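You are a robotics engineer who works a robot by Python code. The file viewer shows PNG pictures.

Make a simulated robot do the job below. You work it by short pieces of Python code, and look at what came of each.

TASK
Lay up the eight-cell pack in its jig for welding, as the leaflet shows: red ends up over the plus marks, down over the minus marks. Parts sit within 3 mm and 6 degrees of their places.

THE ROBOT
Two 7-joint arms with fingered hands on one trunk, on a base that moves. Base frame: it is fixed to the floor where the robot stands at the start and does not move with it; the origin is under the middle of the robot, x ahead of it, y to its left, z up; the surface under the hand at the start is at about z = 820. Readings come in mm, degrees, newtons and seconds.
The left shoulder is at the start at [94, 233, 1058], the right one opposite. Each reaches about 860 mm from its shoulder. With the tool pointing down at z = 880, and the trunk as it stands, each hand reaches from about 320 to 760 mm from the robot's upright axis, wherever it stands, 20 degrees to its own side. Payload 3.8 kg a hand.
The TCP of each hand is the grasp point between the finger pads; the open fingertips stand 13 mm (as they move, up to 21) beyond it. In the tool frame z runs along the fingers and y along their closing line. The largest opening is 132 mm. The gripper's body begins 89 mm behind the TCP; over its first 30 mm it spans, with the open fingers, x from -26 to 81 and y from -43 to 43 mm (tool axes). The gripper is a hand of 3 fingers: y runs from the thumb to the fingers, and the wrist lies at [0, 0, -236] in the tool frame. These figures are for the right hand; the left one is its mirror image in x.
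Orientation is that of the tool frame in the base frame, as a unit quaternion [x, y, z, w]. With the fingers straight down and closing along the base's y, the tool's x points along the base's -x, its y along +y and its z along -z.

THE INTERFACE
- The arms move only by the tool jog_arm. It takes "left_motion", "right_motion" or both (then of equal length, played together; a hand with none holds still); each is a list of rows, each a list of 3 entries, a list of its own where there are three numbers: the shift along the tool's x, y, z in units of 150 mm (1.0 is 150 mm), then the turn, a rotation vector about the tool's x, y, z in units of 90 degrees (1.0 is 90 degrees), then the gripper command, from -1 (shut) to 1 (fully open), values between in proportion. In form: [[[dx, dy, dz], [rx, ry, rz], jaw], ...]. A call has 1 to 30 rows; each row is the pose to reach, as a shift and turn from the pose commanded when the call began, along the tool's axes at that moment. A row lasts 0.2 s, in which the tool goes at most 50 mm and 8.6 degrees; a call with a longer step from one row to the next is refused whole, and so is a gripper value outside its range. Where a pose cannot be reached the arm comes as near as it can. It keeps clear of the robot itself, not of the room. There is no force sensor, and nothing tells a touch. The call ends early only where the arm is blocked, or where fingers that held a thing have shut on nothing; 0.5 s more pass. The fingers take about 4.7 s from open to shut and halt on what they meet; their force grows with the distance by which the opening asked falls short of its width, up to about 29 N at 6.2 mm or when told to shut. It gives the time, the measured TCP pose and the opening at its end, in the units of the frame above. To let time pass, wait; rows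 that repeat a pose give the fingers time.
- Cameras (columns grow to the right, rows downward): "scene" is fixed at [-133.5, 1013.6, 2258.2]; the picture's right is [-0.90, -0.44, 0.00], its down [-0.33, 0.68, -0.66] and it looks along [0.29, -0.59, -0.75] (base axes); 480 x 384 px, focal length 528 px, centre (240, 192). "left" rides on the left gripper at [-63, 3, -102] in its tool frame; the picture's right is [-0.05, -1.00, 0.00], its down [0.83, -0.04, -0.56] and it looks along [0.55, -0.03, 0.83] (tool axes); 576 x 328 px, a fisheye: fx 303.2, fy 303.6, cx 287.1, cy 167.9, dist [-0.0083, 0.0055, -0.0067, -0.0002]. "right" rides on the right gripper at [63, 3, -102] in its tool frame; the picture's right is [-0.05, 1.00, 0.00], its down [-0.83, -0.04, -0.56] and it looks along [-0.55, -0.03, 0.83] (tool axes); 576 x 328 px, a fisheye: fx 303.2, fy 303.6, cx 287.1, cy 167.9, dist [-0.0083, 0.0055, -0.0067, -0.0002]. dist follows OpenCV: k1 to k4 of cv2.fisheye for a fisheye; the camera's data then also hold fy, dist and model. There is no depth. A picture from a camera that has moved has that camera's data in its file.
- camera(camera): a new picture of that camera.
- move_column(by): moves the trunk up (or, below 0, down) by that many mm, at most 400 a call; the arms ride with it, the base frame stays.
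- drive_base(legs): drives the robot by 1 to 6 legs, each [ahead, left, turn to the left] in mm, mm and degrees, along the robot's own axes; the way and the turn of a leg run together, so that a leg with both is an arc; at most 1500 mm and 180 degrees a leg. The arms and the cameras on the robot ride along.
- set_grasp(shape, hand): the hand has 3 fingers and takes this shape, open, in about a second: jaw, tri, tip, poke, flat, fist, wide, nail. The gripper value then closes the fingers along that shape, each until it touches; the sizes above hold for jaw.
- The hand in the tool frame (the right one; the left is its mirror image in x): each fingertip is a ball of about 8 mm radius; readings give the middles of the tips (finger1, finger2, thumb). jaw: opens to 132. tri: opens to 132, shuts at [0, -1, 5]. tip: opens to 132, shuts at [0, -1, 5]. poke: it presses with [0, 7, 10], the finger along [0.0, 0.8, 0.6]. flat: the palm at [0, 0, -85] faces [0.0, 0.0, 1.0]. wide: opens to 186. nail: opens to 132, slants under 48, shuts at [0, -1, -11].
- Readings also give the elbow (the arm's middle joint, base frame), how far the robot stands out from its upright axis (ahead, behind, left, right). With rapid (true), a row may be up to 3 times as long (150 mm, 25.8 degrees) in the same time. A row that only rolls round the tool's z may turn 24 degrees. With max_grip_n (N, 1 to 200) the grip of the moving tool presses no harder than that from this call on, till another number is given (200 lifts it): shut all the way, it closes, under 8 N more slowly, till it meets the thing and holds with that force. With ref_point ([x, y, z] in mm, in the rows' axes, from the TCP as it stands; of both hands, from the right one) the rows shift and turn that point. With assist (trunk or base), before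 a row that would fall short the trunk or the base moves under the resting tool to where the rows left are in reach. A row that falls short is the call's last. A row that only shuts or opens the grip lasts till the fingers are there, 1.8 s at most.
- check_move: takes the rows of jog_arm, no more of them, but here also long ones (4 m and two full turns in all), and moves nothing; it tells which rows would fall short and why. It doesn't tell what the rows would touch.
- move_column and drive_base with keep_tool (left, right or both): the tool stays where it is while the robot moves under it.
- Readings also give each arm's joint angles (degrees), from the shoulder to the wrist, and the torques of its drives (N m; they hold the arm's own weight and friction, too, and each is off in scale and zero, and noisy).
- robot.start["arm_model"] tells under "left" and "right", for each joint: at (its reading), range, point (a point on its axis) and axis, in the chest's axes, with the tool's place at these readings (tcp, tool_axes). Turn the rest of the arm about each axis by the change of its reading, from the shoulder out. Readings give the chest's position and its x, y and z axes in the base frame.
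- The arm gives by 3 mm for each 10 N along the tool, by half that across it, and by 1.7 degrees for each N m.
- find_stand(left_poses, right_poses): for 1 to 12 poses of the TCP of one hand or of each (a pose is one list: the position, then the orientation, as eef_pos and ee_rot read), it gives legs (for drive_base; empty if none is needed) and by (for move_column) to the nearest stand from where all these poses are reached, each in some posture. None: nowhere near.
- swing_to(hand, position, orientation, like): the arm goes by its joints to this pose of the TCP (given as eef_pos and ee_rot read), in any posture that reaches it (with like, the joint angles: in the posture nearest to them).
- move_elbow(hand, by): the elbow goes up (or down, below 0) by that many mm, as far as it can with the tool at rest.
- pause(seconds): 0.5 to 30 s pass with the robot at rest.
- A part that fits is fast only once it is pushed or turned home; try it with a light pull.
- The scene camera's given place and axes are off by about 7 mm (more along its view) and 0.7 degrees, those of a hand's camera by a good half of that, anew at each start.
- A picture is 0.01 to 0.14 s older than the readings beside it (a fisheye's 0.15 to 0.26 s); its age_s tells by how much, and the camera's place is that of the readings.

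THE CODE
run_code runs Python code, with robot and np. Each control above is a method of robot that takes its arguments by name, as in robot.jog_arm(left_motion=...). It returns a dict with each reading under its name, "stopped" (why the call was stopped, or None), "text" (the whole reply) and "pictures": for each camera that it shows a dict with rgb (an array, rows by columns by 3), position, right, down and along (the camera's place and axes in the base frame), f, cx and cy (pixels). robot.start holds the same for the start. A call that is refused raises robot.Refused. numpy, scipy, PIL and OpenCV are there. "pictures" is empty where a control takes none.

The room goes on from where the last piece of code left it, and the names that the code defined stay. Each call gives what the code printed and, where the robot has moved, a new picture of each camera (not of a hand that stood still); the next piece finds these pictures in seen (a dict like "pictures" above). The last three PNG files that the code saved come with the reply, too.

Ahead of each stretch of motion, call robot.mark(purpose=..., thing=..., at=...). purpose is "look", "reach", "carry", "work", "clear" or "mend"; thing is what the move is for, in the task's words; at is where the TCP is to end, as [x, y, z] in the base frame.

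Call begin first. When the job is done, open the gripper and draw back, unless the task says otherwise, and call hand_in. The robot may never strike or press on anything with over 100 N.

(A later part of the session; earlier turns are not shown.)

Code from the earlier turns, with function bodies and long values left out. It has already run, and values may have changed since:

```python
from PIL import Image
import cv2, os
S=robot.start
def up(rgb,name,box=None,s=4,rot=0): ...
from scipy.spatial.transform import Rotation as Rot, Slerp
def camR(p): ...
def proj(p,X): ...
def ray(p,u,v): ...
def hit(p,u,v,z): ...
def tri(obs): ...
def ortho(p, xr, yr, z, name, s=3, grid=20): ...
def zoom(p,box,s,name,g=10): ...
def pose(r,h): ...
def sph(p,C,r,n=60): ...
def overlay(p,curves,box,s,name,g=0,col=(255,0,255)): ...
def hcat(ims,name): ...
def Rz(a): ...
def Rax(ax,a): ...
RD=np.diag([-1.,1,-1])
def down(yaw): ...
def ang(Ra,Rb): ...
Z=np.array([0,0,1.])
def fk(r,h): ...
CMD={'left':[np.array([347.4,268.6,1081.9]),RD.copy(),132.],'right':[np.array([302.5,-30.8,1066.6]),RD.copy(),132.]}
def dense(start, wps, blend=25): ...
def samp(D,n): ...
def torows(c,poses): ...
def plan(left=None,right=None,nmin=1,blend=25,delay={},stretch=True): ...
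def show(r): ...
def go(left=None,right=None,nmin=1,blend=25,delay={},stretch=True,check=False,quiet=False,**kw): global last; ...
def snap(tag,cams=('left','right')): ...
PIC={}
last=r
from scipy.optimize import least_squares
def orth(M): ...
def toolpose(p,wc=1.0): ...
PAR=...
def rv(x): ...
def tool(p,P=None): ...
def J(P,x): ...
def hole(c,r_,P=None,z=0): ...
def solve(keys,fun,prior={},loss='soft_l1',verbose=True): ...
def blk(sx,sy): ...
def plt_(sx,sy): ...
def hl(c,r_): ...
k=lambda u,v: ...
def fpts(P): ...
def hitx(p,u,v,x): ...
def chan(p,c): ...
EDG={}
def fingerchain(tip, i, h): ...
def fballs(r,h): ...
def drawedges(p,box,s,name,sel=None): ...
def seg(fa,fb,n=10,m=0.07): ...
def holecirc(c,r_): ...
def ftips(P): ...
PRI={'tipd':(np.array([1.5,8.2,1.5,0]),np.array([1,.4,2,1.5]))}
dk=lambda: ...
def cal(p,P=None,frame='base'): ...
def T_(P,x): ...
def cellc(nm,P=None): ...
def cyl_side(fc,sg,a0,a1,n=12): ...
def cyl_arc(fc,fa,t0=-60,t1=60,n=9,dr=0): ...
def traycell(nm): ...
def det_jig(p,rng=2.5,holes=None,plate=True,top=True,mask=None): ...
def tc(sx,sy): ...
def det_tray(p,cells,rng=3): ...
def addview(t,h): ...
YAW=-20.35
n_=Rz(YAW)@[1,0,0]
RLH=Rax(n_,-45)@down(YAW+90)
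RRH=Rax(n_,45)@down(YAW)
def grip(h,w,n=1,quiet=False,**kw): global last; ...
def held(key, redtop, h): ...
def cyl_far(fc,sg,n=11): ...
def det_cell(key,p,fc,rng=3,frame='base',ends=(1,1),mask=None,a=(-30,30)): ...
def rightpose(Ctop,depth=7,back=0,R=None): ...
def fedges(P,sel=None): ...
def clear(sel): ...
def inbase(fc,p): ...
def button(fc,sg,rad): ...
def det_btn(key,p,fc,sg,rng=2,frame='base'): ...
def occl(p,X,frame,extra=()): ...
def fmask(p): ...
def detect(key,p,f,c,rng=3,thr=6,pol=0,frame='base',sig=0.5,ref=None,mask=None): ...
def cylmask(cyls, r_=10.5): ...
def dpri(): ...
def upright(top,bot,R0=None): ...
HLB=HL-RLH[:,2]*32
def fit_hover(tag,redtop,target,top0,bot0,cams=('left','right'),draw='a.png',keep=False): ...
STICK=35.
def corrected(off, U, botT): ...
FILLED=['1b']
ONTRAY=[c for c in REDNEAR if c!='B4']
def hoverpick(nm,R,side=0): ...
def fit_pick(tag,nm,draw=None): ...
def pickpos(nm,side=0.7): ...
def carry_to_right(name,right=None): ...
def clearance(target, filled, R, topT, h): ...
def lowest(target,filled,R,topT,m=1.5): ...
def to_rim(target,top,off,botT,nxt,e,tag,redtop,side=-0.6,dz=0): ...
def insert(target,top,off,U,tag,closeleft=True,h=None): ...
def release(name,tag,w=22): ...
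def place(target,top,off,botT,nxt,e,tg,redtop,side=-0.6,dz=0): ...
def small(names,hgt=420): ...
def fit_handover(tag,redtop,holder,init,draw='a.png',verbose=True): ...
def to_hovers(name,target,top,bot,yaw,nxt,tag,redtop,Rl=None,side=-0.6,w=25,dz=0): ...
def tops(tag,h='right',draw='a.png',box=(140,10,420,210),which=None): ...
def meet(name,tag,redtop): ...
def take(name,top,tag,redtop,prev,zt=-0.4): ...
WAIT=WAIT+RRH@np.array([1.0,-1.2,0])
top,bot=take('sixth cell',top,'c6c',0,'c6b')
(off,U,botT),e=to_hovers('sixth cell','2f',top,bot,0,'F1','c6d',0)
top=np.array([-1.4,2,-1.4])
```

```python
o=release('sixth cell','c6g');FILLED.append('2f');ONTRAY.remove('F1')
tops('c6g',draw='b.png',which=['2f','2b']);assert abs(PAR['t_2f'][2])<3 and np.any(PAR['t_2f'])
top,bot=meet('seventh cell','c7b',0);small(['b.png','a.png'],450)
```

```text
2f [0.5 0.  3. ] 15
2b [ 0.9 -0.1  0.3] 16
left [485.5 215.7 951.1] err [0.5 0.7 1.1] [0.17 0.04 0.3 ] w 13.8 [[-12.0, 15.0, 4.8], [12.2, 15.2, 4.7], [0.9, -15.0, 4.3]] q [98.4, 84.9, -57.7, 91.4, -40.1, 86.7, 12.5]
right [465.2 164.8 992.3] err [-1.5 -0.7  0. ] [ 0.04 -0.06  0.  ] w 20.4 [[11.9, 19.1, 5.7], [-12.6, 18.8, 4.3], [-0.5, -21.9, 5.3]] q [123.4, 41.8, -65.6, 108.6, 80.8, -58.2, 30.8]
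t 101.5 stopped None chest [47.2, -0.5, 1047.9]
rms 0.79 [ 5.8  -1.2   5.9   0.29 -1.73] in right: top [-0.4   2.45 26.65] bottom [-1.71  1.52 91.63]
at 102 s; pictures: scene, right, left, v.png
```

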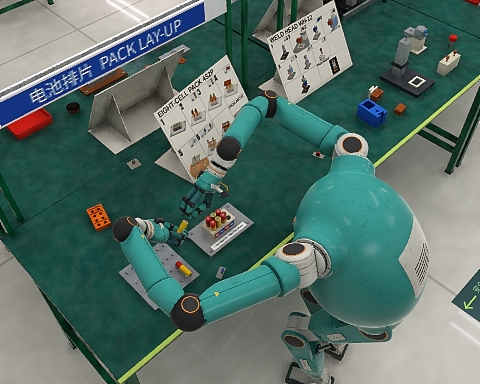

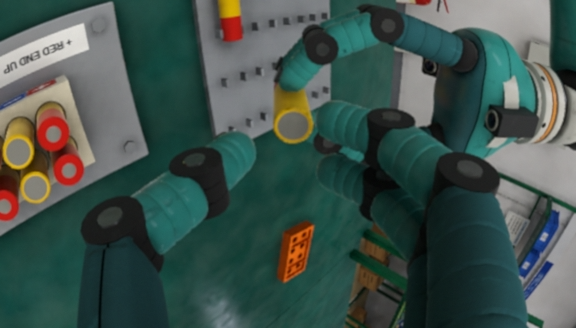

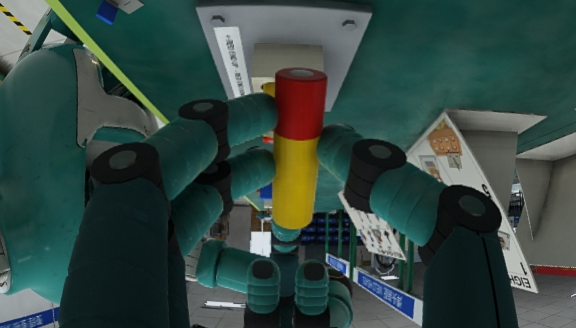

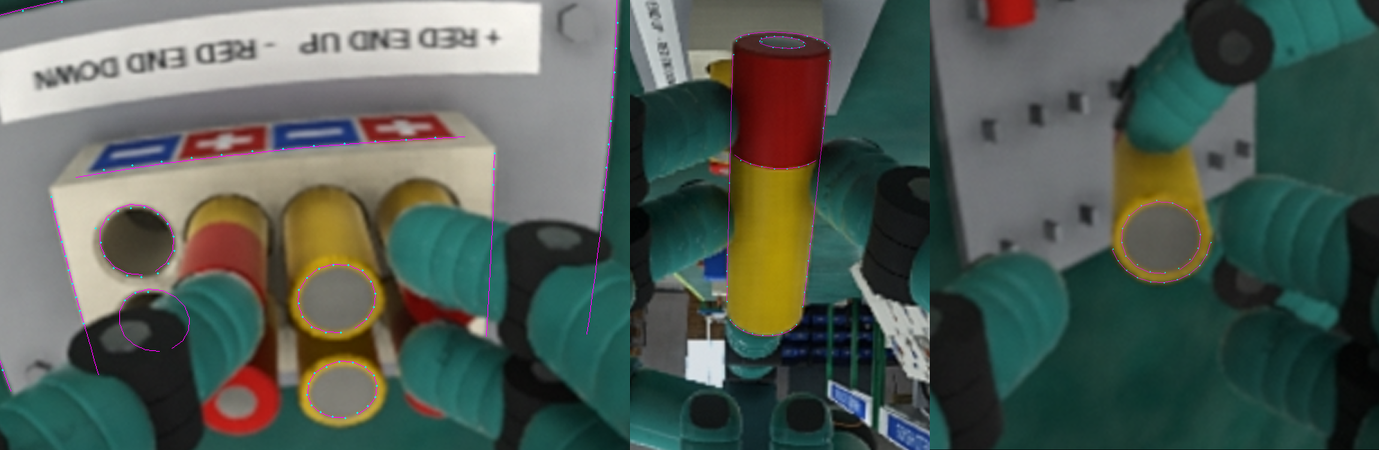

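```python
_dj=det_jig
def det_jig(p,*a,**kw):
    _dj(p,*a,**kw)
    loc=(cal(p)['position']-PAR['jig'][:3])@Rz(PAR['jig'][3])
    if loc[0]<-32:EDG.pop((p['tag'],p['cam'],'top',0),None)
def tops2(views,which=None,draw=None):
    which=which or FILLED;sel=lambda k:(k[0],k[1]) in views;clear(sel)
    st=[(hole(int(f[0]),f[1],z=3),hole(int(f[0]),f[1],z=STICK-3)) for f in FILLED];emp=[f'{c}{r_}' for c in range(1,5) for r_ in 'fb' if f'{c}{r_}' not in FILLED]
    for t,h in views:addview(t,h)
    dpri();D=['d_'+t+h for t,h in views];pri=dict(PRI)
    for rng in(4,2):
        for t,h in views:det_jig(PIC[t][h],rng,emp,mask=cylmask(st))
        solve(D,lambda P:fedges(P,sel),PRI,verbose=False)
    for f in which:PAR['t_'+f]=np.zeros(3);pri['t_'+f]=(np.zeros(3),np.array([.8,.8,5]))
    for rng in(3.5,1.5):
        for f in which:
            sg=1 if f[0] in '13' else -1;c0=hole(int(f[0]),f[1],z=STICK);fb=lambda P,key='t_'+f,c0=c0,sg=sg:(c0+P[key]-Z*32.5,Z*sg)
            for t,h in views:det_btn((t,h,f),PIC[t][h],fb,sg,rng)
        solve(D+['t_'+f for f in which],lambda P:fedges(P,sel),pri,verbose=False)
    for f in which:print(f,(PAR['t_'+f]@Rz(YAW)).round(1),[int(sum(e['ok'].sum() for k,e in EDG.items() if k[:3]==(t,h,f))) for t,h in views])
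    if draw:hcat([drawedges(PIC[t][h],(0,0,450,230),1.8,None,sel) for t,h in views],draw)
    clear(sel)
tops2([('c6g','right'),('c7b','right')])
def take(name,top,tag,redtop,prev,zt=-0.5):
    sh=top-np.array([1.3,1.7,zt]);assert np.abs(sh[:2]).max()<8 and 20<sh[2]<36
    t0=CMD['right'][0];t=t0+RRH@sh
    robot.mark(purpose='reach',thing='top end of the '+name,at=t.tolist())
    go(right=[(t0+RRH@np.r_[sh[:2],sh[2]-15],RRH,22,14),(t,RRH,22,14)],quiet=True,blend=6)
    snap(tag+'0');tp,bt=fit_handover(tag+'0',redtop,'left',PAR['h_'+prev],draw='b.png')
    assert abs(tp[0]-.5)<2.2 and abs(tp[1]-1.8)<2.5 and -5.5<tp[2]<1.6,'not centred'
    r=grip('right',0,quiet=True);print('right width',r['right_grip_width'],r['right_fingertips'])
    assert 5.5<r['right_grip_width']<15
    r=grip('left',25,quiet=True)
    snap(tag);return fit_handover(tag,redtop,'left',PAR['h_'+prev],draw='c.png')
top,bot=take('seventh cell',top,'c7c',0,'c7b')
assert np.linalg.norm((bot-top)[:2])<7 and -6<top[2]<1.2
(off,U,botT),e=to_hovers('seventh cell','4b',top,bot,0,'F4','c7d',0);small(['c.png','a.png','b.png'])
```

```text
1b [0.  0.  0.9] [0, 16]
3b [-0.1  0.5  0.6] [16, 9]
3f [ 0. -0. -0.] [0, 0]
1f [-0.  -0.2  1.5] [0, 16]
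2b [-0.8  0.3  0.5] [16, 16]
2f [-0.3  0.3  1.5] [16, 15]
rms 0.76 [ 5.82 -1.21  5.84  0.44 -1.82] in right: top [2.38 0.78 0.36] bottom [ 0.83 -0.26 65.34]
right width 5.4 [[11.9, 12.9, 6.0], [-11.9, 10.2, 6.7], [-0.2, -13.9, 5.1]]
Traceback (most recent call last):
  File "code56", line 36, in <module>
    top,bot=take('seventh cell',top,'c7c',0,'c7b')
            ~~~~^^^^^^^^^^^^^^^^^^^^^^^^^^^^^^^^^^
  File "code56", line 33, in take
    assert 5.5<r['right_grip_width']<15
           ^^^^^^^^^^^^^^^^^^^^^^^^^^^^
AssertionError
at 104 s; pictures: scene, right, b.png
```

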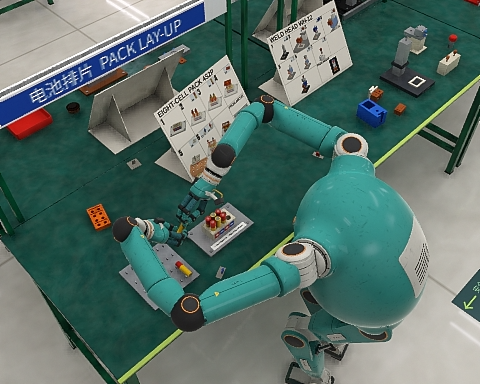

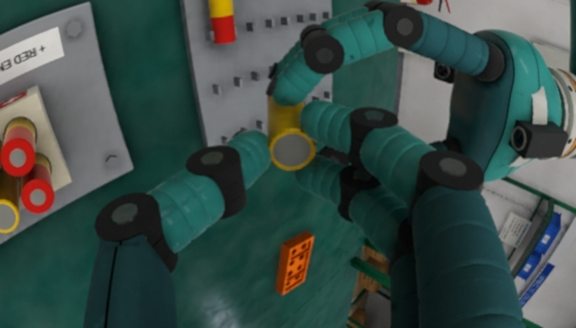

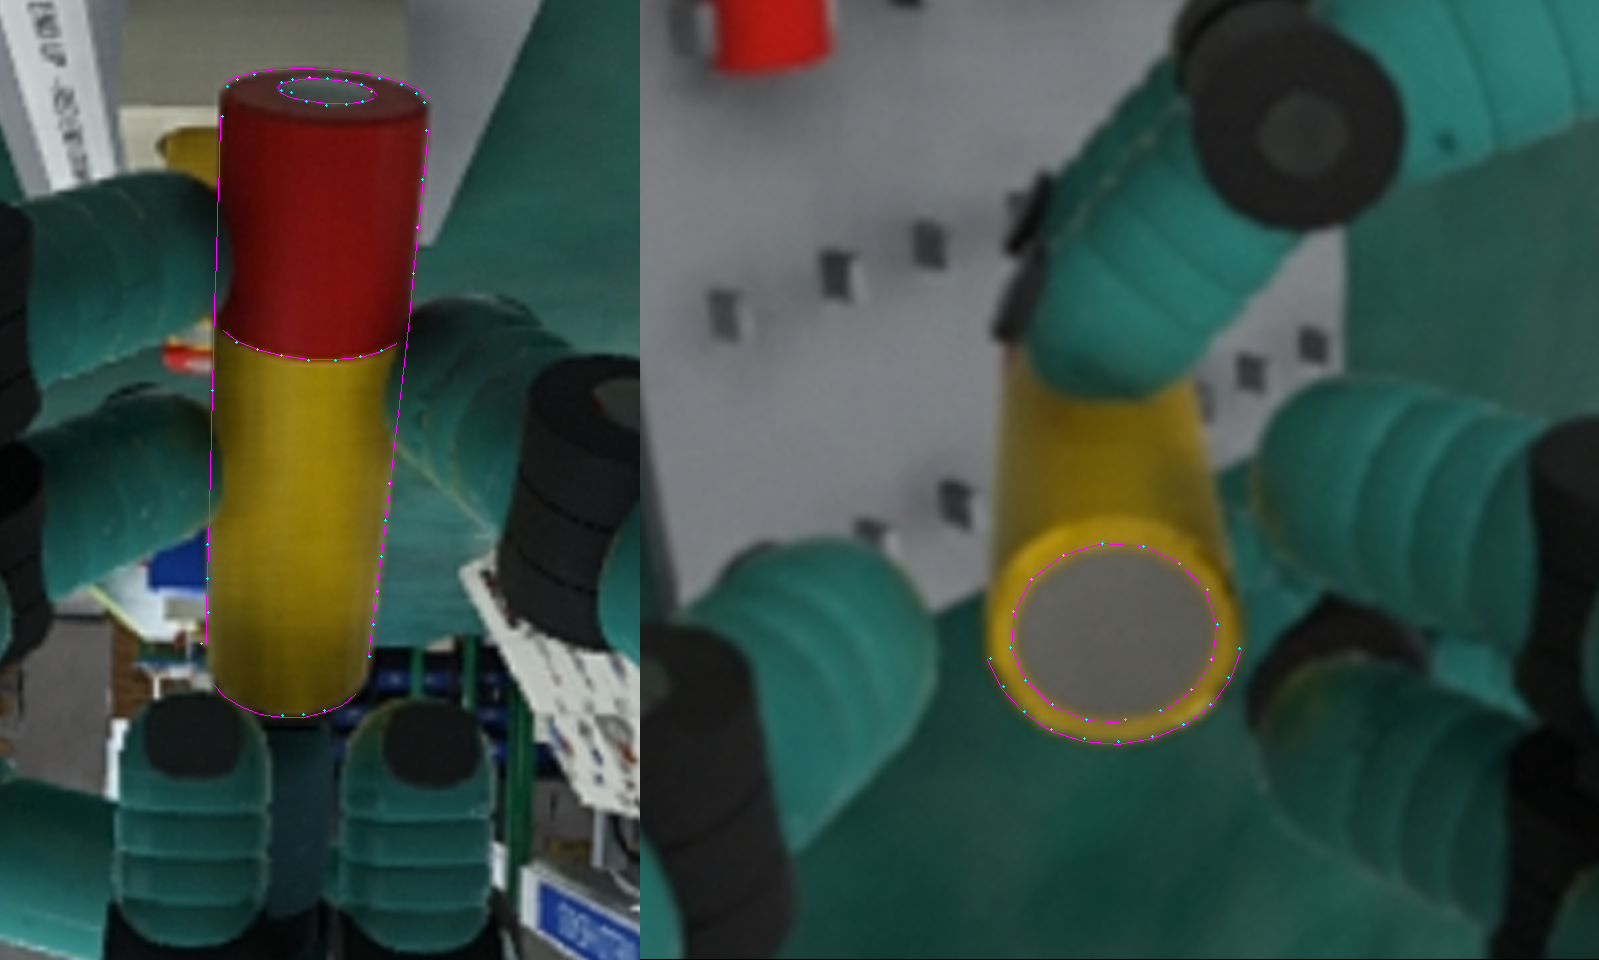

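```python
o=snap('c7c1');tp,bt=fit_handover('c7c1',0,'left',PAR['h_c7b'],draw=None)
hcat([zoom(o['left'],(220,170,370,300),4,None,0),zoom(o['right'],(215,80,365,210),4,None,0),zoom(PIC['c6c']['left'],(220,170,370,300),4,None,0)],'v.png')
```

```text
rms 0.75 [ 5.76 -1.25  5.54  0.52 -2.96] in right: top [1.95 1.66 0.48] bottom [ 0.31 -0.64 65.42]
at 104 s; pictures: v.png
```

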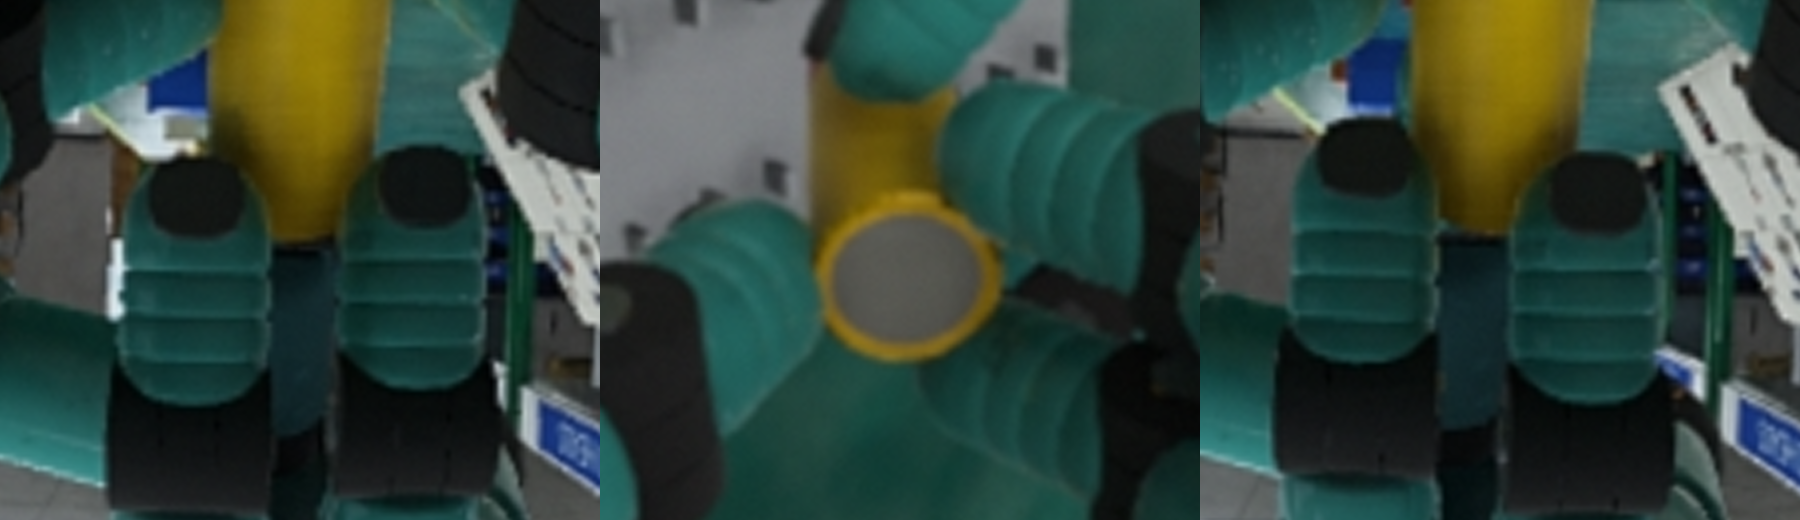

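```python
r=grip('left',25,quiet=True);snap('c7c');top,bot=fit_handover('c7c',0,'left',PAR['h_c7b'],draw='c.png')
assert np.linalg.norm((bot-top)[:2])<7 and -6<top[2]<1.6
(off,U,botT),e=to_hovers('seventh cell','4b',top,bot,0,'F4','c7d',0);small(['c.png','a.png','b.png'])
```

```text
rms 0.85 [ 6.09 -2.03  5.88  2.2  -4.54] in right: top [2.29 1.96 0.03] bottom [-1.21 -2.07 64.81]
left [456.3 265.7 872.1] err [ 0.9 -1.   0.9] [0.02 0.11 0.2 ] w 23.8 [[-12.5, 20.1, 6.0], [12.5, 20.6, 5.2], [0.3, -20.2, 4.5]] q [97.4, 84.9, -55.5, 118.1, -81.3, 94.3, -52.3]
right [426.9  27.3 934. ] err [-0.1 -0.8 -0.8] [ 0.09  0.11 -0.06] w 6.5 [[11.9, 12.9, 6.0], [-12.3, 10.0, 5.7], [-0.7, -12.4, 4.7]] q [128.1, 44.2, -71.1, 105.3, 105.3, -89.0, 21.0]
t 108.9 stopped None chest [47.1, 0.0, 1046.3]
('right',) rms 0.57 bottom-hole (n,l,z) [-1.07  0.42  4.57] tilt [ 0.65 -1.29] in tool [ 1.23 -2.97 63.92] d [-0.75 -1.22 -0.84  0.19  0.03 -0.15]
pick F4 rms 0.6 own 0.63 true-cmd (n,l,z) [0.24 1.24 0.1 ] rot [-0.62  0.44  0.25]
at 109 s; pictures: scene, right, left, v.png
```

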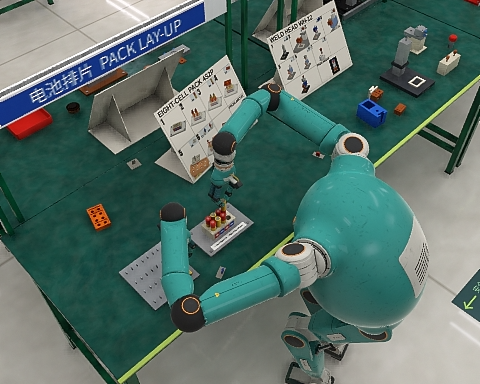

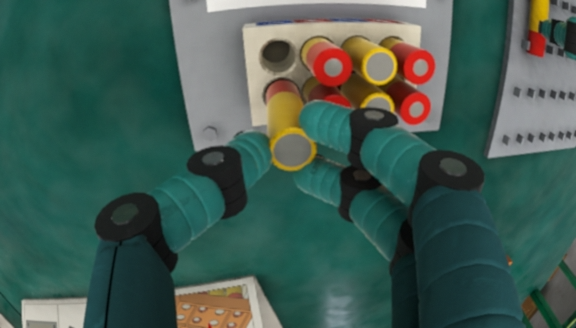

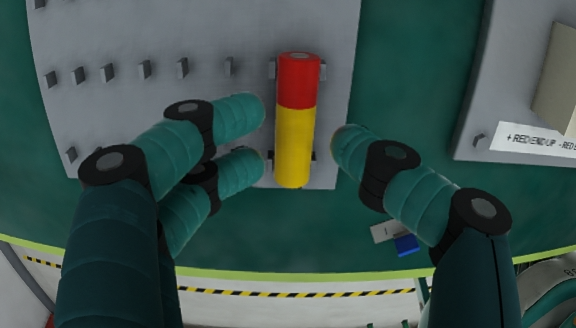

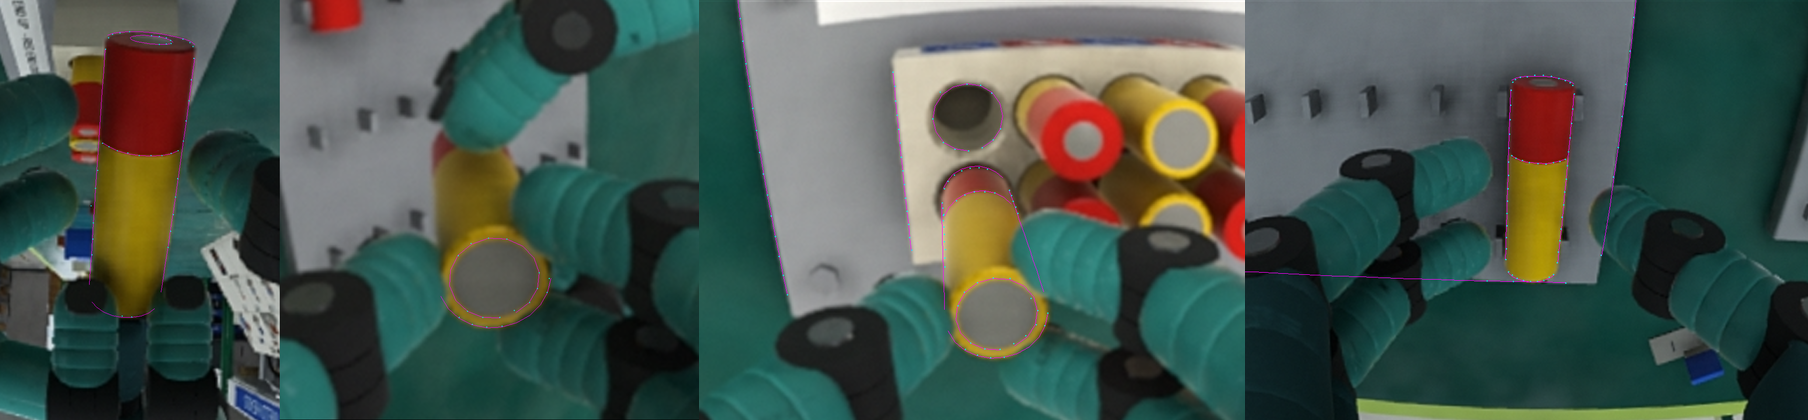

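```python
top=np.array([2.6,2,-0.9])
place('4b',top,off,botT,'F4',e,'c7',0);small(['a.png','c.png'],420)
```

```text
('right',) rms 0.65 bottom-hole (n,l,z) [-0.73  0.63  2.42] tilt [ 0.47 -1.45] in tool [ 1.23 -2.94 63.67] d [-0.47 -0.86  0.01  0.27 -0.02 -0.17]
pick F4 rms 0.6 own 0.55 true-cmd (n,l,z) [1.36 1.16 2.47] rot [-0.79  0.45  0.47]
left [455.7 266.  844.6] err [0.9 0.4 1.4] [0.02 0.11 0.31] w 15.5 [[-11.8, 16.9, 4.8], [12.0, 15.2, 5.5], [-0.1, -14.8, 3.1]] q [94.2, 84.3, -56.7, 118.9, -84.4, 91.3, -51.9]
right [428.3  29.6 913.9] err [0.  1.5 0.9] [0.11 0.22 0.06] w 6.5 [[11.9, 12.9, 6.0], [-12.3, 10.0, 5.7], [-0.7, -12.4, 4.7]] q [127.0, 44.0, -73.3, 106.0, 103.6, -86.6, 21.0]
t 111.0 stopped None chest [46.8, 0.1, 1046.5]
release height 14.0
at 111 s; pictures: scene, right, left, v.png
```

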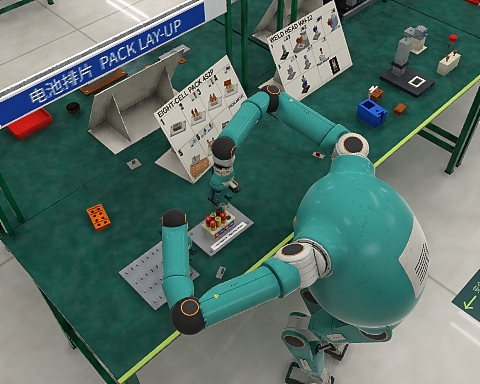

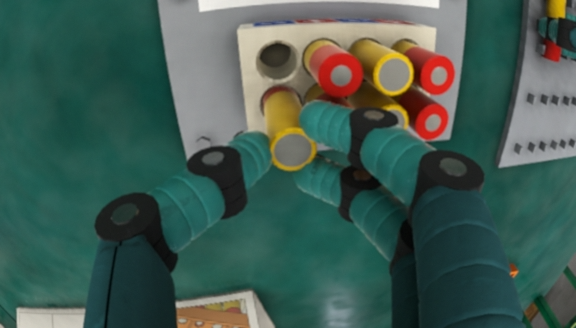

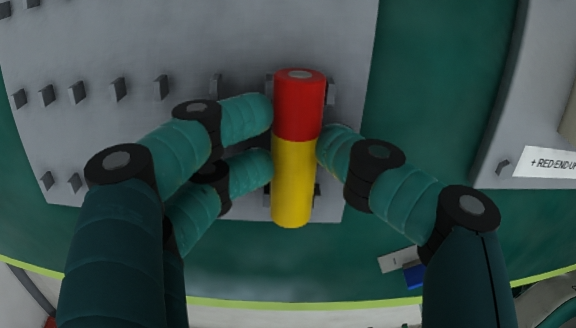

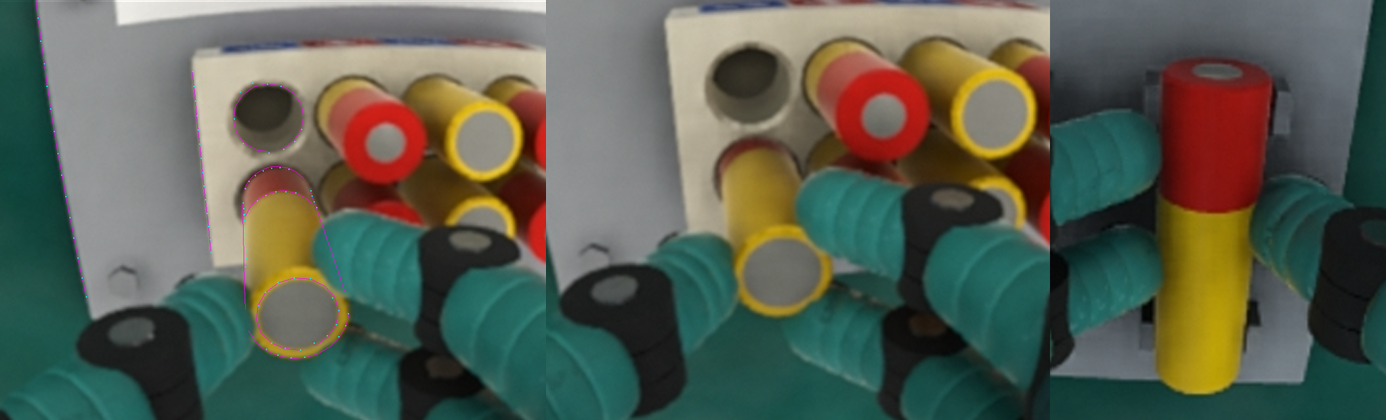

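```python
o=release('seventh cell','c7g');FILLED.append('4b');ONTRAY.remove('F4')
tops('c7g',draw='b.png');assert abs(PAR['t_4b'][2])<3 and np.any(PAR['t_4b'])
top,bot=meet('eighth cell','c8b',0);small(['b.png','a.png'],420)
```

```text
1b [ 0.  -0.1  0.5] 10
3b [0. 0. 0.] 0
3f [ 0.   0.1 -0.5] 16
1f [ 0.2 -0.   0. ] 16
2b [0. 0. 0.] 0
2f [-0.7 -0.9  2.7] 16
4b [-0.4  0.   0.3] 16
left [485.  215.  949.8] err [ 0.   0.  -0.2] [-0.11 -0.08  0.12] w 15.8 [[-12.7, 14.5, 5.1], [12.0, 15.2, 5.5], [-0.1, -15.2, 4.1]] q [97.2, 84.9, -56.5, 91.8, -40.3, 86.6, 12.5]
right [466.3 165.7 992.4] err [-0.4  0.2  0.1] [0.17 0.04 0.3 ] w 22.8 [[11.4, 19.3, 5.2], [-11.3, 20.2, 5.2], [0.0, -20.4, 4.4]] q [122.7, 41.8, -65.0, 108.7, 80.6, -58.4, 30.4]
t 115.6 stopped None chest [47.0, 0.0, 1046.2]
rms 0.69 [ 6.01 -0.92  5.77 -0.44 -1.2 ] in right: top [ 1.81  1.03 27.08] bottom [ 0.92  0.35 92.07]
at 116 s; pictures: scene, right, left, v.png
```

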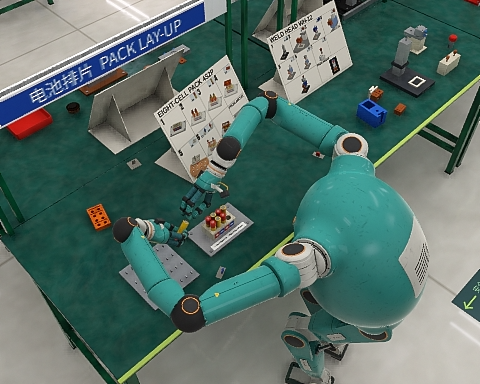

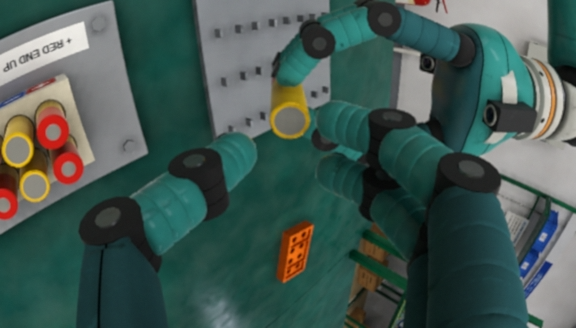

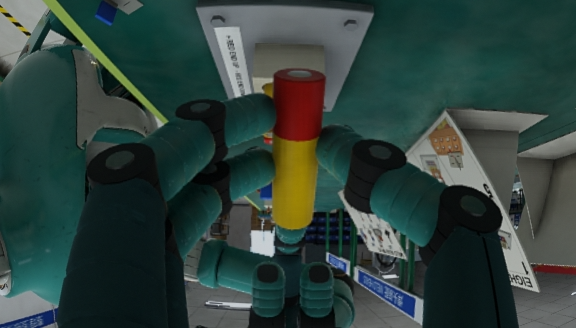

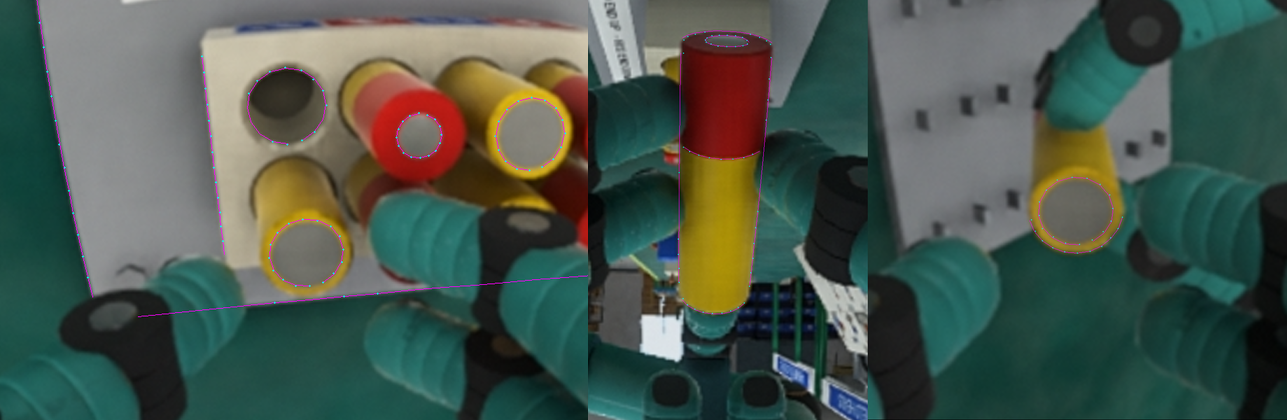

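```python
tops2([('c6g','right'),('c7g','right'),('c8b','right')])
# leaflet plane from corner points
qa,qb=cal(PIC['s0']['right']),cal(PIC['s1']['right']);qs=PIC['s0']['scene'];ql=cal(PIC['s5']['left'])
BL,_=tri([(qa,267,238.5),(qb,*k(640,645)),(ql,*k(1203,297))]);BR,_2=tri([(qa,51.5,206),(qb,*k(102,688))]);print(BL,_,BR,_2)
ex=(BR-BL)*[1,1,0];Wd=np.linalg.norm(ex);ex/=Wd
d=ray(ql,*k(1460,788));TL=ql['position']+d*((BL-ql['position'])@ex)/(d@ex);print(TL,Wd,np.linalg.norm(TL-BL))
ey=(TL-BL);Hd=np.linalg.norm(ey);ey/=Hd
def leaf(p,u0,u1,v0,v1,s):
    U,V=np.meshgrid(np.arange(u0,u1,1/s),np.arange(v1,v0,-1/s));X=BL+U[...,None]*ex+V[...,None]*ey
    uv=proj(cal(p),X).astype(np.float32);return Image.fromarray(cv2.remap(p['rgb'],uv[...,0],uv[...,1],cv2.INTER_CUBIC))
hcat([leaf(PIC[t]['right'],Wd*.5,Wd,0,Hd*.5,4) for t in('s1','s9','c4f')],'a.png')
ims=[ortho(cal(PIC[t]['right']),(740,920),(130,290),838,None,4,0).astype(float) for t in('s5','c2b','c3b','c4b','c5b','c6b','c7b','c8b','c2c','c4c','c6c')]
ref=ims[0].astype(np.float32);acc=0
for im in ims:
    M=np.eye(2,3,dtype=np.float32);_,M=cv2.findTransformECC(ref[...,0],im[...,0].astype(np.float32),M,cv2.MOTION_AFFINE,(3,100,1e-6),None,5)
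    acc=acc+cv2.warpAffine(im,M,im.shape[1::-1],flags=cv2.INTER_CUBIC+cv2.WARP_INVERSE_MAP)
acc/=len(ims);acc=acc+1.2*(acc-cv2.GaussianBlur(acc,(0,0),9))
ortho(cal(PIC['s5']['right']),(740,920),(130,290),838,'b.png',4,20)
hcat([Image.open('b.png'),Image.fromarray(np.clip(acc*1.3,0,255).astype(np.uint8))],'b.png')
```

```text
1b [ 0.1 -0.1  0.6] [0, 10, 16]
3b [-0.1  0.4  0.3] [16, 0, 8]
3f [ 0.   0.2 -0.4] [0, 16, 0]
1f [ 0.1 -0.3  0.6] [0, 16, 16]
2b [-0.6  0.2  0.1] [16, 0, 16]
2f [-0.2  0.1  0.9] [16, 16, 15]
4b [-0.4  0.1  0.4] [0, 16, 0]
[604.42861045 -78.78090811 825.64122577] [array([0.1, 0.5]), array([-0.2,  0.3]), array([-0.5, -0.6])] [ 525.87137251 -490.25904737  827.25413276] [array([ 0.1, -0.4]), array([0. , 0.4])]
[ 752.18636398 -106.99003976 1087.49836381] 418.9098933162436 301.98885672038205
at 116 s; pictures: b.png
```

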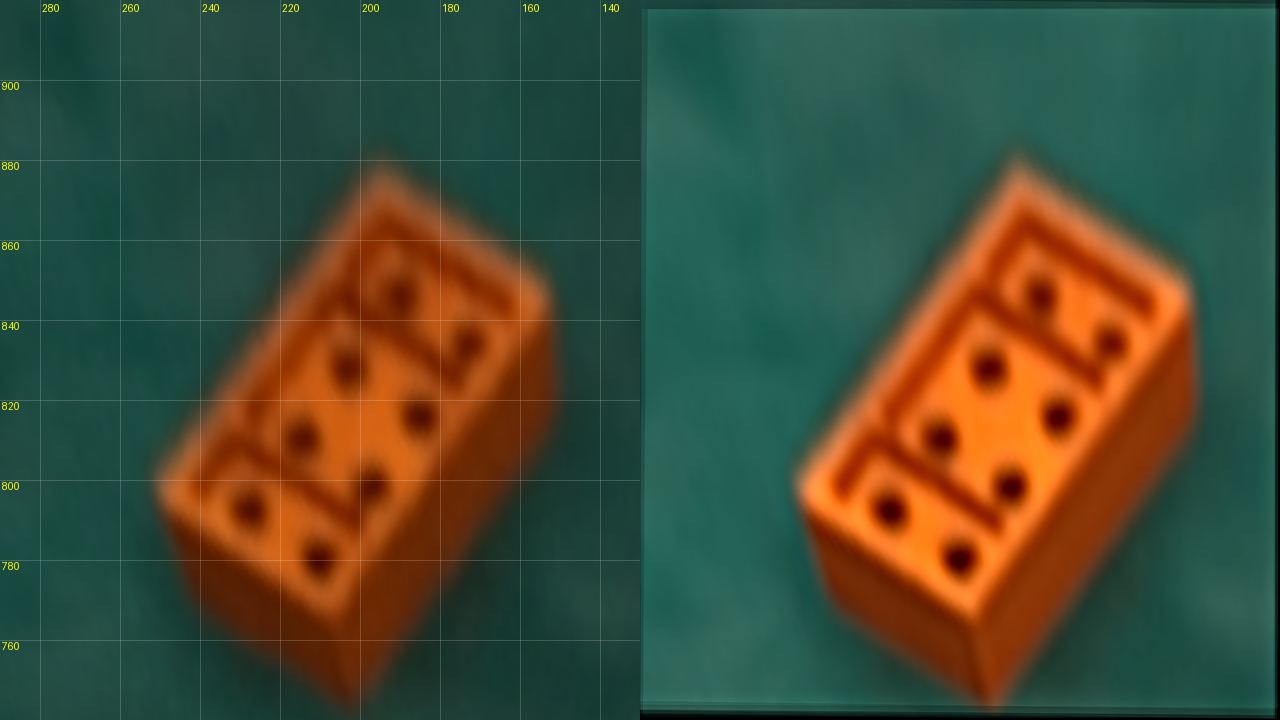

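```python
hcat([leaf(PIC[t]['right'],Wd*.74,Wd,10,110,5.5) for t in('s1','s9','c2d')],'a.png')
hcat([Image.fromarray(ortho(cal(PIC['s0']['right']),(800,920),(-130,-10),821.5,'c.png',4,20)),Image.open('c.png'),Image.fromarray(ortho(PIC['s0']['scene'],(790,910),(-130,-10),821.5,None,4,20)),],'b.png')
def qq(R):return Rot.from_matrix(R).as_quat().tolist()
def fs(h,L):
    r=robot.find_stand(**{h+'_poses':[list(map(float,p))+qq(R) for p,R in L]});return r['text']
def tilted(yaw,tilt): return Rz(yaw)@Rax([0,1,0],-tilt)@RD
for tl in(0,15,30):
    R=tilted(-35,tl);print('cap',tl,R[:,2].round(2),fs('left',[([822,201,836],R)]))
    print(robot.check_move(left_motion=torows(CMD['left'],[(HLB,RLH,25),(np.array([800,215,900.]),R,70),(np.array([822,201,836.]),R,70)]))['text'].split('left fingertips')[0])
for tl in(0,20,35):print('strip',tl,fs('left',[([860,-70,840],tilted(-25,tl))]))
```

```text
cap 0 [ 0.  0. -1.] legs: [[225.0, 150.0, 0.0], [0.0, 0.0, -30.0]]
by: 100.0
left hand would fall short: row 2, 3 (row 2: joint 6 at its end (1 is at the shoulder); short by 177.0 mm and 62.0 degrees; no clear posture reaches the last pose from here; it does with the base 200.0 mm ahead and 0.0 to the left; with assist the robot looks for a place from which the rows are in reach)

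cap 15 [ 0.21 -0.15 -0.97] legs: [[75.0, 75.0, 0.0], [0.0, 0.0, -30.0]]
by: 0.0
left hand would fall short: row 2, 3 (row 2: the arm is stretched; short by 115.0 mm and 41.0 degrees; no clear posture reaches the last pose from here; it does with the base 100.0 mm ahead and 0.0 to the left; it does with the tool turned by [5.0, -29.0, 6.0] degrees about the base axes; with assist the robot looks for a place from which the rows are in reach)

cap 30 [ 0.41 -0.29 -0.87] legs: [[150.0, 0.0, 0.0], [0.0, 0.0, -15.0]]
by: 100.0
left hand would fall short: row 3 (row 3: the arm is stretched; short by 33.0 mm and 0.0 degrees; the last pose is in reach with the trunk moved by -50.0 mm; with assist the robot looks for a place from which the rows are in reach)

strip 0 legs: [[150.0, 75.0, 0.0], [0.0, 0.0, -60.0]]
by: 100.0
strip 20 legs: [[75.0, 0.0, 0.0], [0.0, 0.0, -60.0]]
by: 100.0
strip 35 legs: [[150.0, 0.0, 0.0], [0.0, 0.0, -30.0]]
by: 100.0
at 116 s; pictures: scene, a.png, c.png, b.png
```

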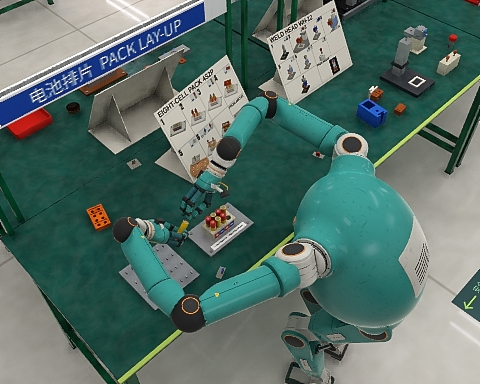

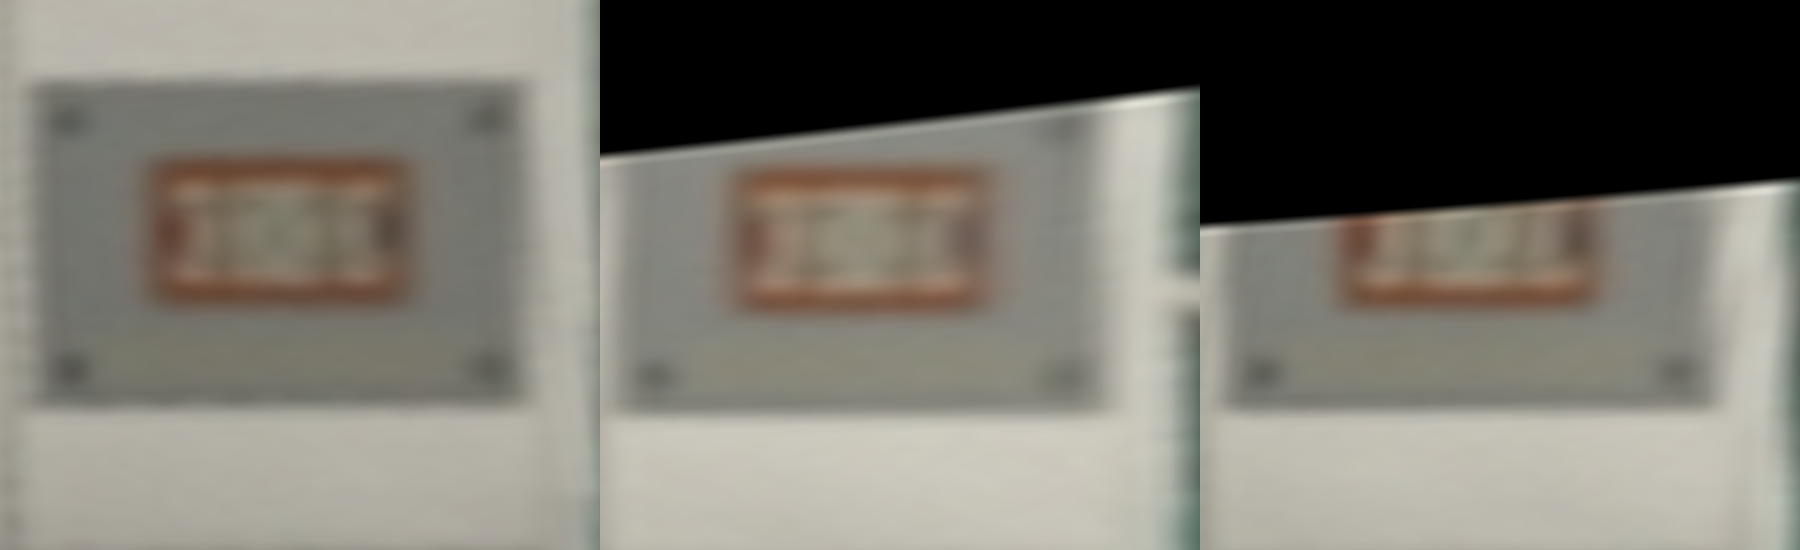

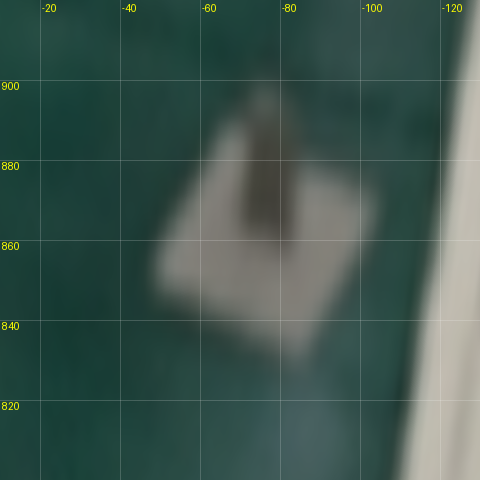

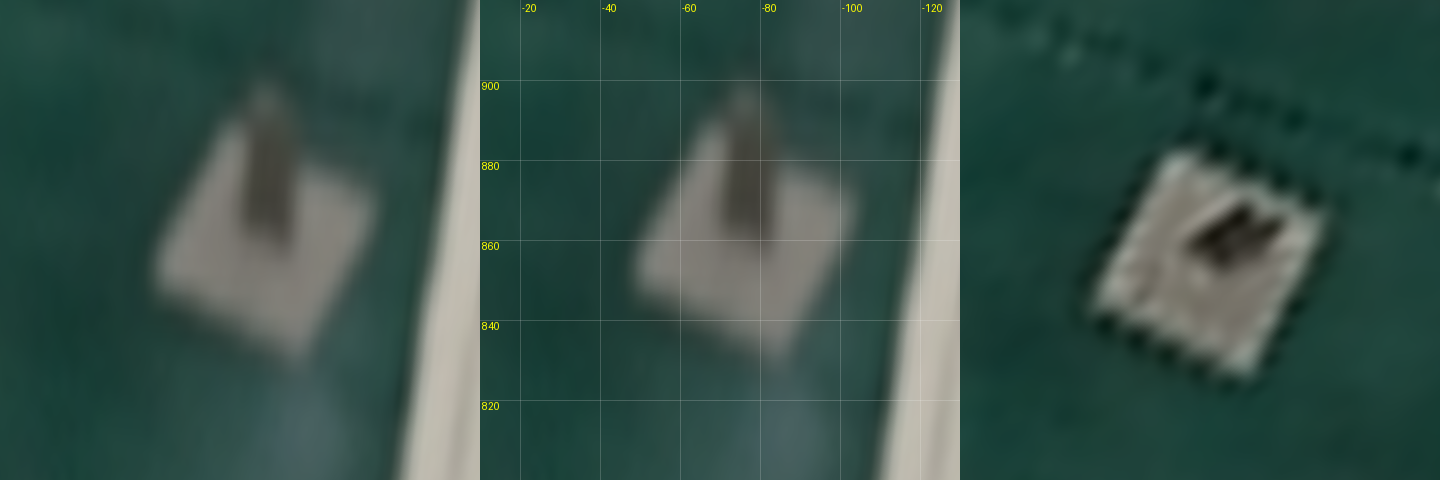

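```python
for x in(950,1100,1300):print(x,fs('left',[([x,100,900],tilted(-20,0))]).replace('\n',' '))
capP=[822,201,836];jigP=[426,65.5,905];st=[861,-76,840]
for nm,L in {'cap0+jig':[(capP,tilted(-35,0)),(jigP,down(69.6))],'cap15+jig':[(capP,tilted(-35,15)),(jigP,tilted(-110.4,15))],'cap20+jig':[(capP,tilted(-35,20)),(jigP,tilted(-110.4,20))],
 'cap0r+jig':[(capP,down(145)),(jigP,down(69.6))],
 'st0':[(st,down(64))],'st0b':[(st,down(-116))],'st15':[(st,Rax(Rz(-45)@[0,1,0],-15)@down(64))],'st25':[(st,Rax(Rz(-45)@[0,1,0],-25)@down(64))],
 'all':[(capP,down(-35)),(jigP,down(69.6)),(st,down(64)),(jigP,down(-20))],
 'all15':[(capP,down(-35)),(jigP,down(69.6)),(st,Rax(Rz(-45)@[0,1,0],-15)@down(64)),(jigP,down(-20))]}.items():print(nm,fs('left',L).replace('\n',' '))
print(last['stands out'],last['trunk travel left (down, up)'],last['chest axes'])
def rect(p,dirv,upv,fov,size):
    q=cal(p);a=np.array(dirv,float);a/=np.linalg.norm(a);rr=np.cross(a,upv);rr/=np.linalg.norm(rr);dd=np.cross(a,rr)
    g=np.linspace(-1,1,size)*np.tan(np.radians(fov/2));U,V=np.meshgrid(g,g)
    uv=proj(q,q['position']+100*(a+U[...,None]*rr+V[...,None]*dd)).astype(np.float32)
    return Image.fromarray(cv2.remap(p['rgb'],uv[...,0],uv[...,1],cv2.INTER_CUBIC))
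hcat([rect(PIC['c8b']['left'],[-520,-320,-120],Z,70,600),rect(PIC['s1']['left'],[-560,-220,-330],Z,70,600),zoom(PIC['s1']['scene'],(260,160,440,384),600/224,None,0)],'a.png')
```

```text
950 legs: [[150.0, 75.0, 0.0], [0.0, 0.0, -60.0]] by: 100.0
1100 legs: [[825.0, 675.0, 0.0], [0.0, 0.0, -90.0]] by: 0.0
1300 legs: [[1200.0, 675.0, 0.0], [0.0, 0.0, -90.0]] by: 0.0
cap0+jig legs: [[225.0, 225.0, 0.0], [0.0, 0.0, -30.0]] by: 100.0
cap15+jig legs: [[75.0, 75.0, 0.0], [0.0, 0.0, -30.0]] by: 0.0
cap20+jig legs: [[75.0, 75.0, 0.0], [0.0, 0.0, -30.0]] by: 0.0
cap0r+jig legs: [[225.0, 225.0, 0.0], [0.0, 0.0, -30.0]] by: 100.0
st0 legs: [[150.0, 75.0, 0.0], [0.0, 0.0, -60.0]] by: 100.0
st0b legs: [[150.0, 75.0, 0.0], [0.0, 0.0, -60.0]] by: 100.0
st15 legs: [[150.0, 75.0, 0.0], [0.0, 0.0, -60.0]] by: 100.0
st25 legs: [[75.0, 0.0, 0.0], [0.0, 0.0, -60.0]] by: 100.0
all legs: None by: None
all15 legs: [[150.0, 225.0, 0.0], [0.0, 0.0, -60.0]] by: 100.0
[598.0, 280.0, 568.0, 344.0] [-347.0, 134.0] [[0.8726, 0.0, -0.4884], [0.0, 1.0, 0.0], [0.4884, 0.0, 0.8726]]
at 116 s; pictures: scene, a.png
```

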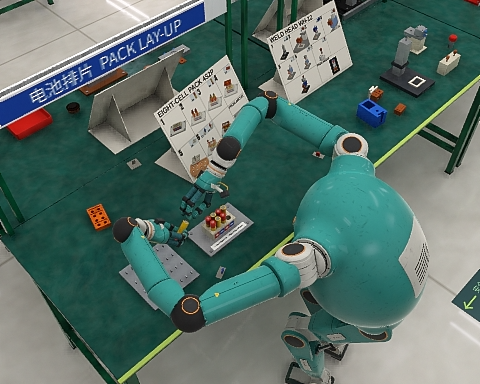

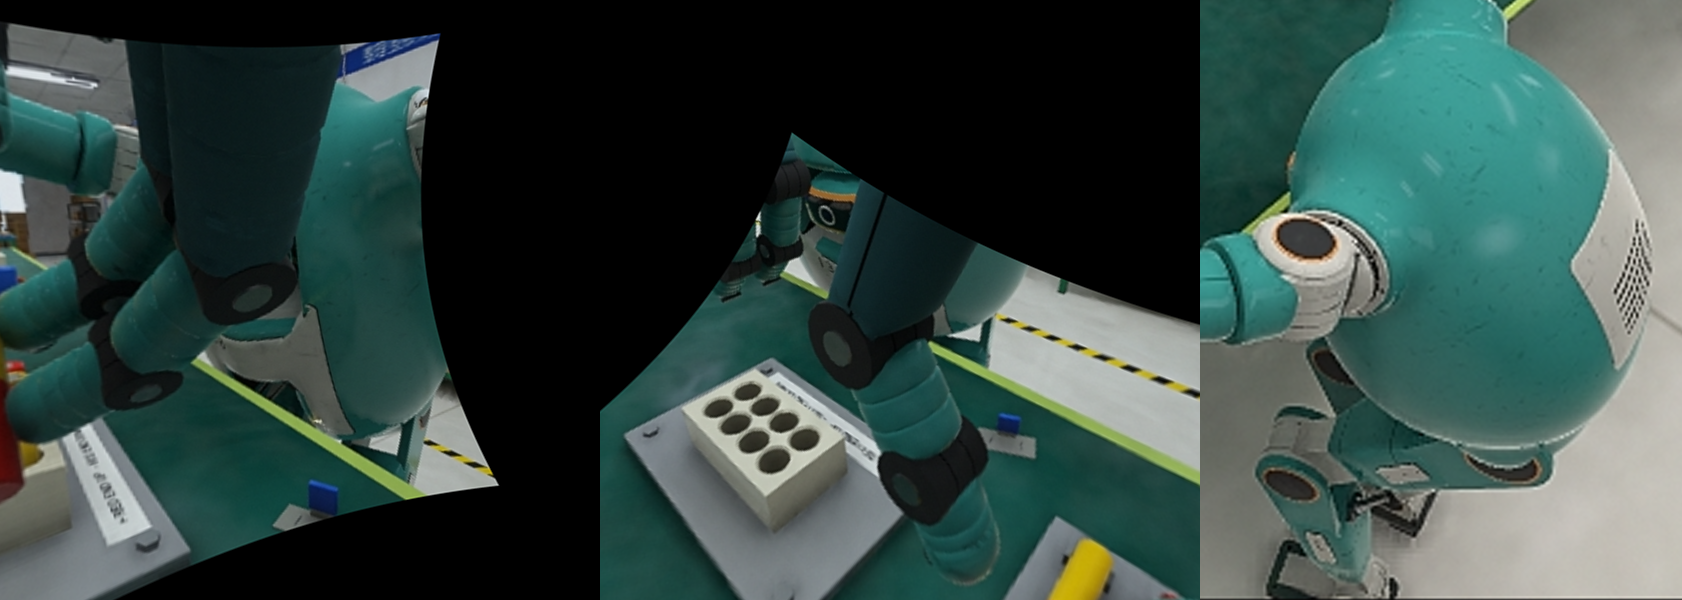

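```python
sil=[]
for uv in[(884,690),(888,620),(915,565),(960,530),(1170,560),(1230,630),(1275,720),(1283,810),(1240,910),(1170,970),(1100,980),(1000,950),(935,880)]:sil.append((PIC['s0']['scene'],(uv[0]/3-.33,uv[1]/3-.33)))
for uv in[(10,200),(60,152),(130,127),(200,128),(255,163),(415,320)]:sil.append((cal(PIC['s5']['left']),k(*uv)))
for uv in[(316,290),(318,245),(335,208),(370,188),(410,180),(450,186)]:sil.append((cal(PIC['s0']['left']),uv))
Cx=np.array(S['chest axes']).T;C0=np.array(S['chest position'])
def fsil(x):
    o=[]
    for q,uv in sil:
        a=((q['position']-C0)@Cx-[x[0],0,x[1]])/x[2:5];d=(ray(q,*uv)@Cx)/x[2:5];d/=np.linalg.norm(d)
        o.append((np.linalg.norm(a-d*(a@d))-1)*180)
    return o
s=least_squares(fsil,[0,-80,170,190,230]);ELL=s.x;print(ELL.round(),np.round(s.fun))
u=np.random.randn(40000,3);u/=np.linalg.norm(u,axis=1)[:,None];TP=C0+(u*ELL[2:]+[ELL[0],0,ELL[1]])@Cx.T
edge=hit(cal(PIC['c7d']['left']),300,279.5,821)@n_;print('edge',edge,'torso low',TP[:,2].min(),'front',TP[:,0].max())
for b in[(0,0,0),(75,75,-30),(75,75,-40),(75,0,-60),(150,75,-60)]:
    W=TP@Rz(b[2]).T+[b[0],b[1],0];print(b,np.hypot(np.maximum(edge-W@n_,0),np.maximum(W[:,2]-822,0)).min().round())
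zoom(PIC['c7d']['left'],(250,255,350,300),5,'a.png',10)
```

```text
[  -8. -184.  196.  211.  284.] [-13.  -1.   4.   3.   3.   0.   4.   3.  -7.  -8. -11.  -8. -12.  11.
  13.   8.   3.  -9.  -1. -10.   1.  12.   6.   3.  -3.]
edge 179.2104220896755 torso low 623.8731476327719 front 169.9190823115145
(0, 0, 0) 36.0
(75, 75, -30) 0.0
(75, 75, -40) 0.0
(75, 0, -60) 0.0
(150, 75, -60) 0.0
at 116 s; pictures: a.png
```

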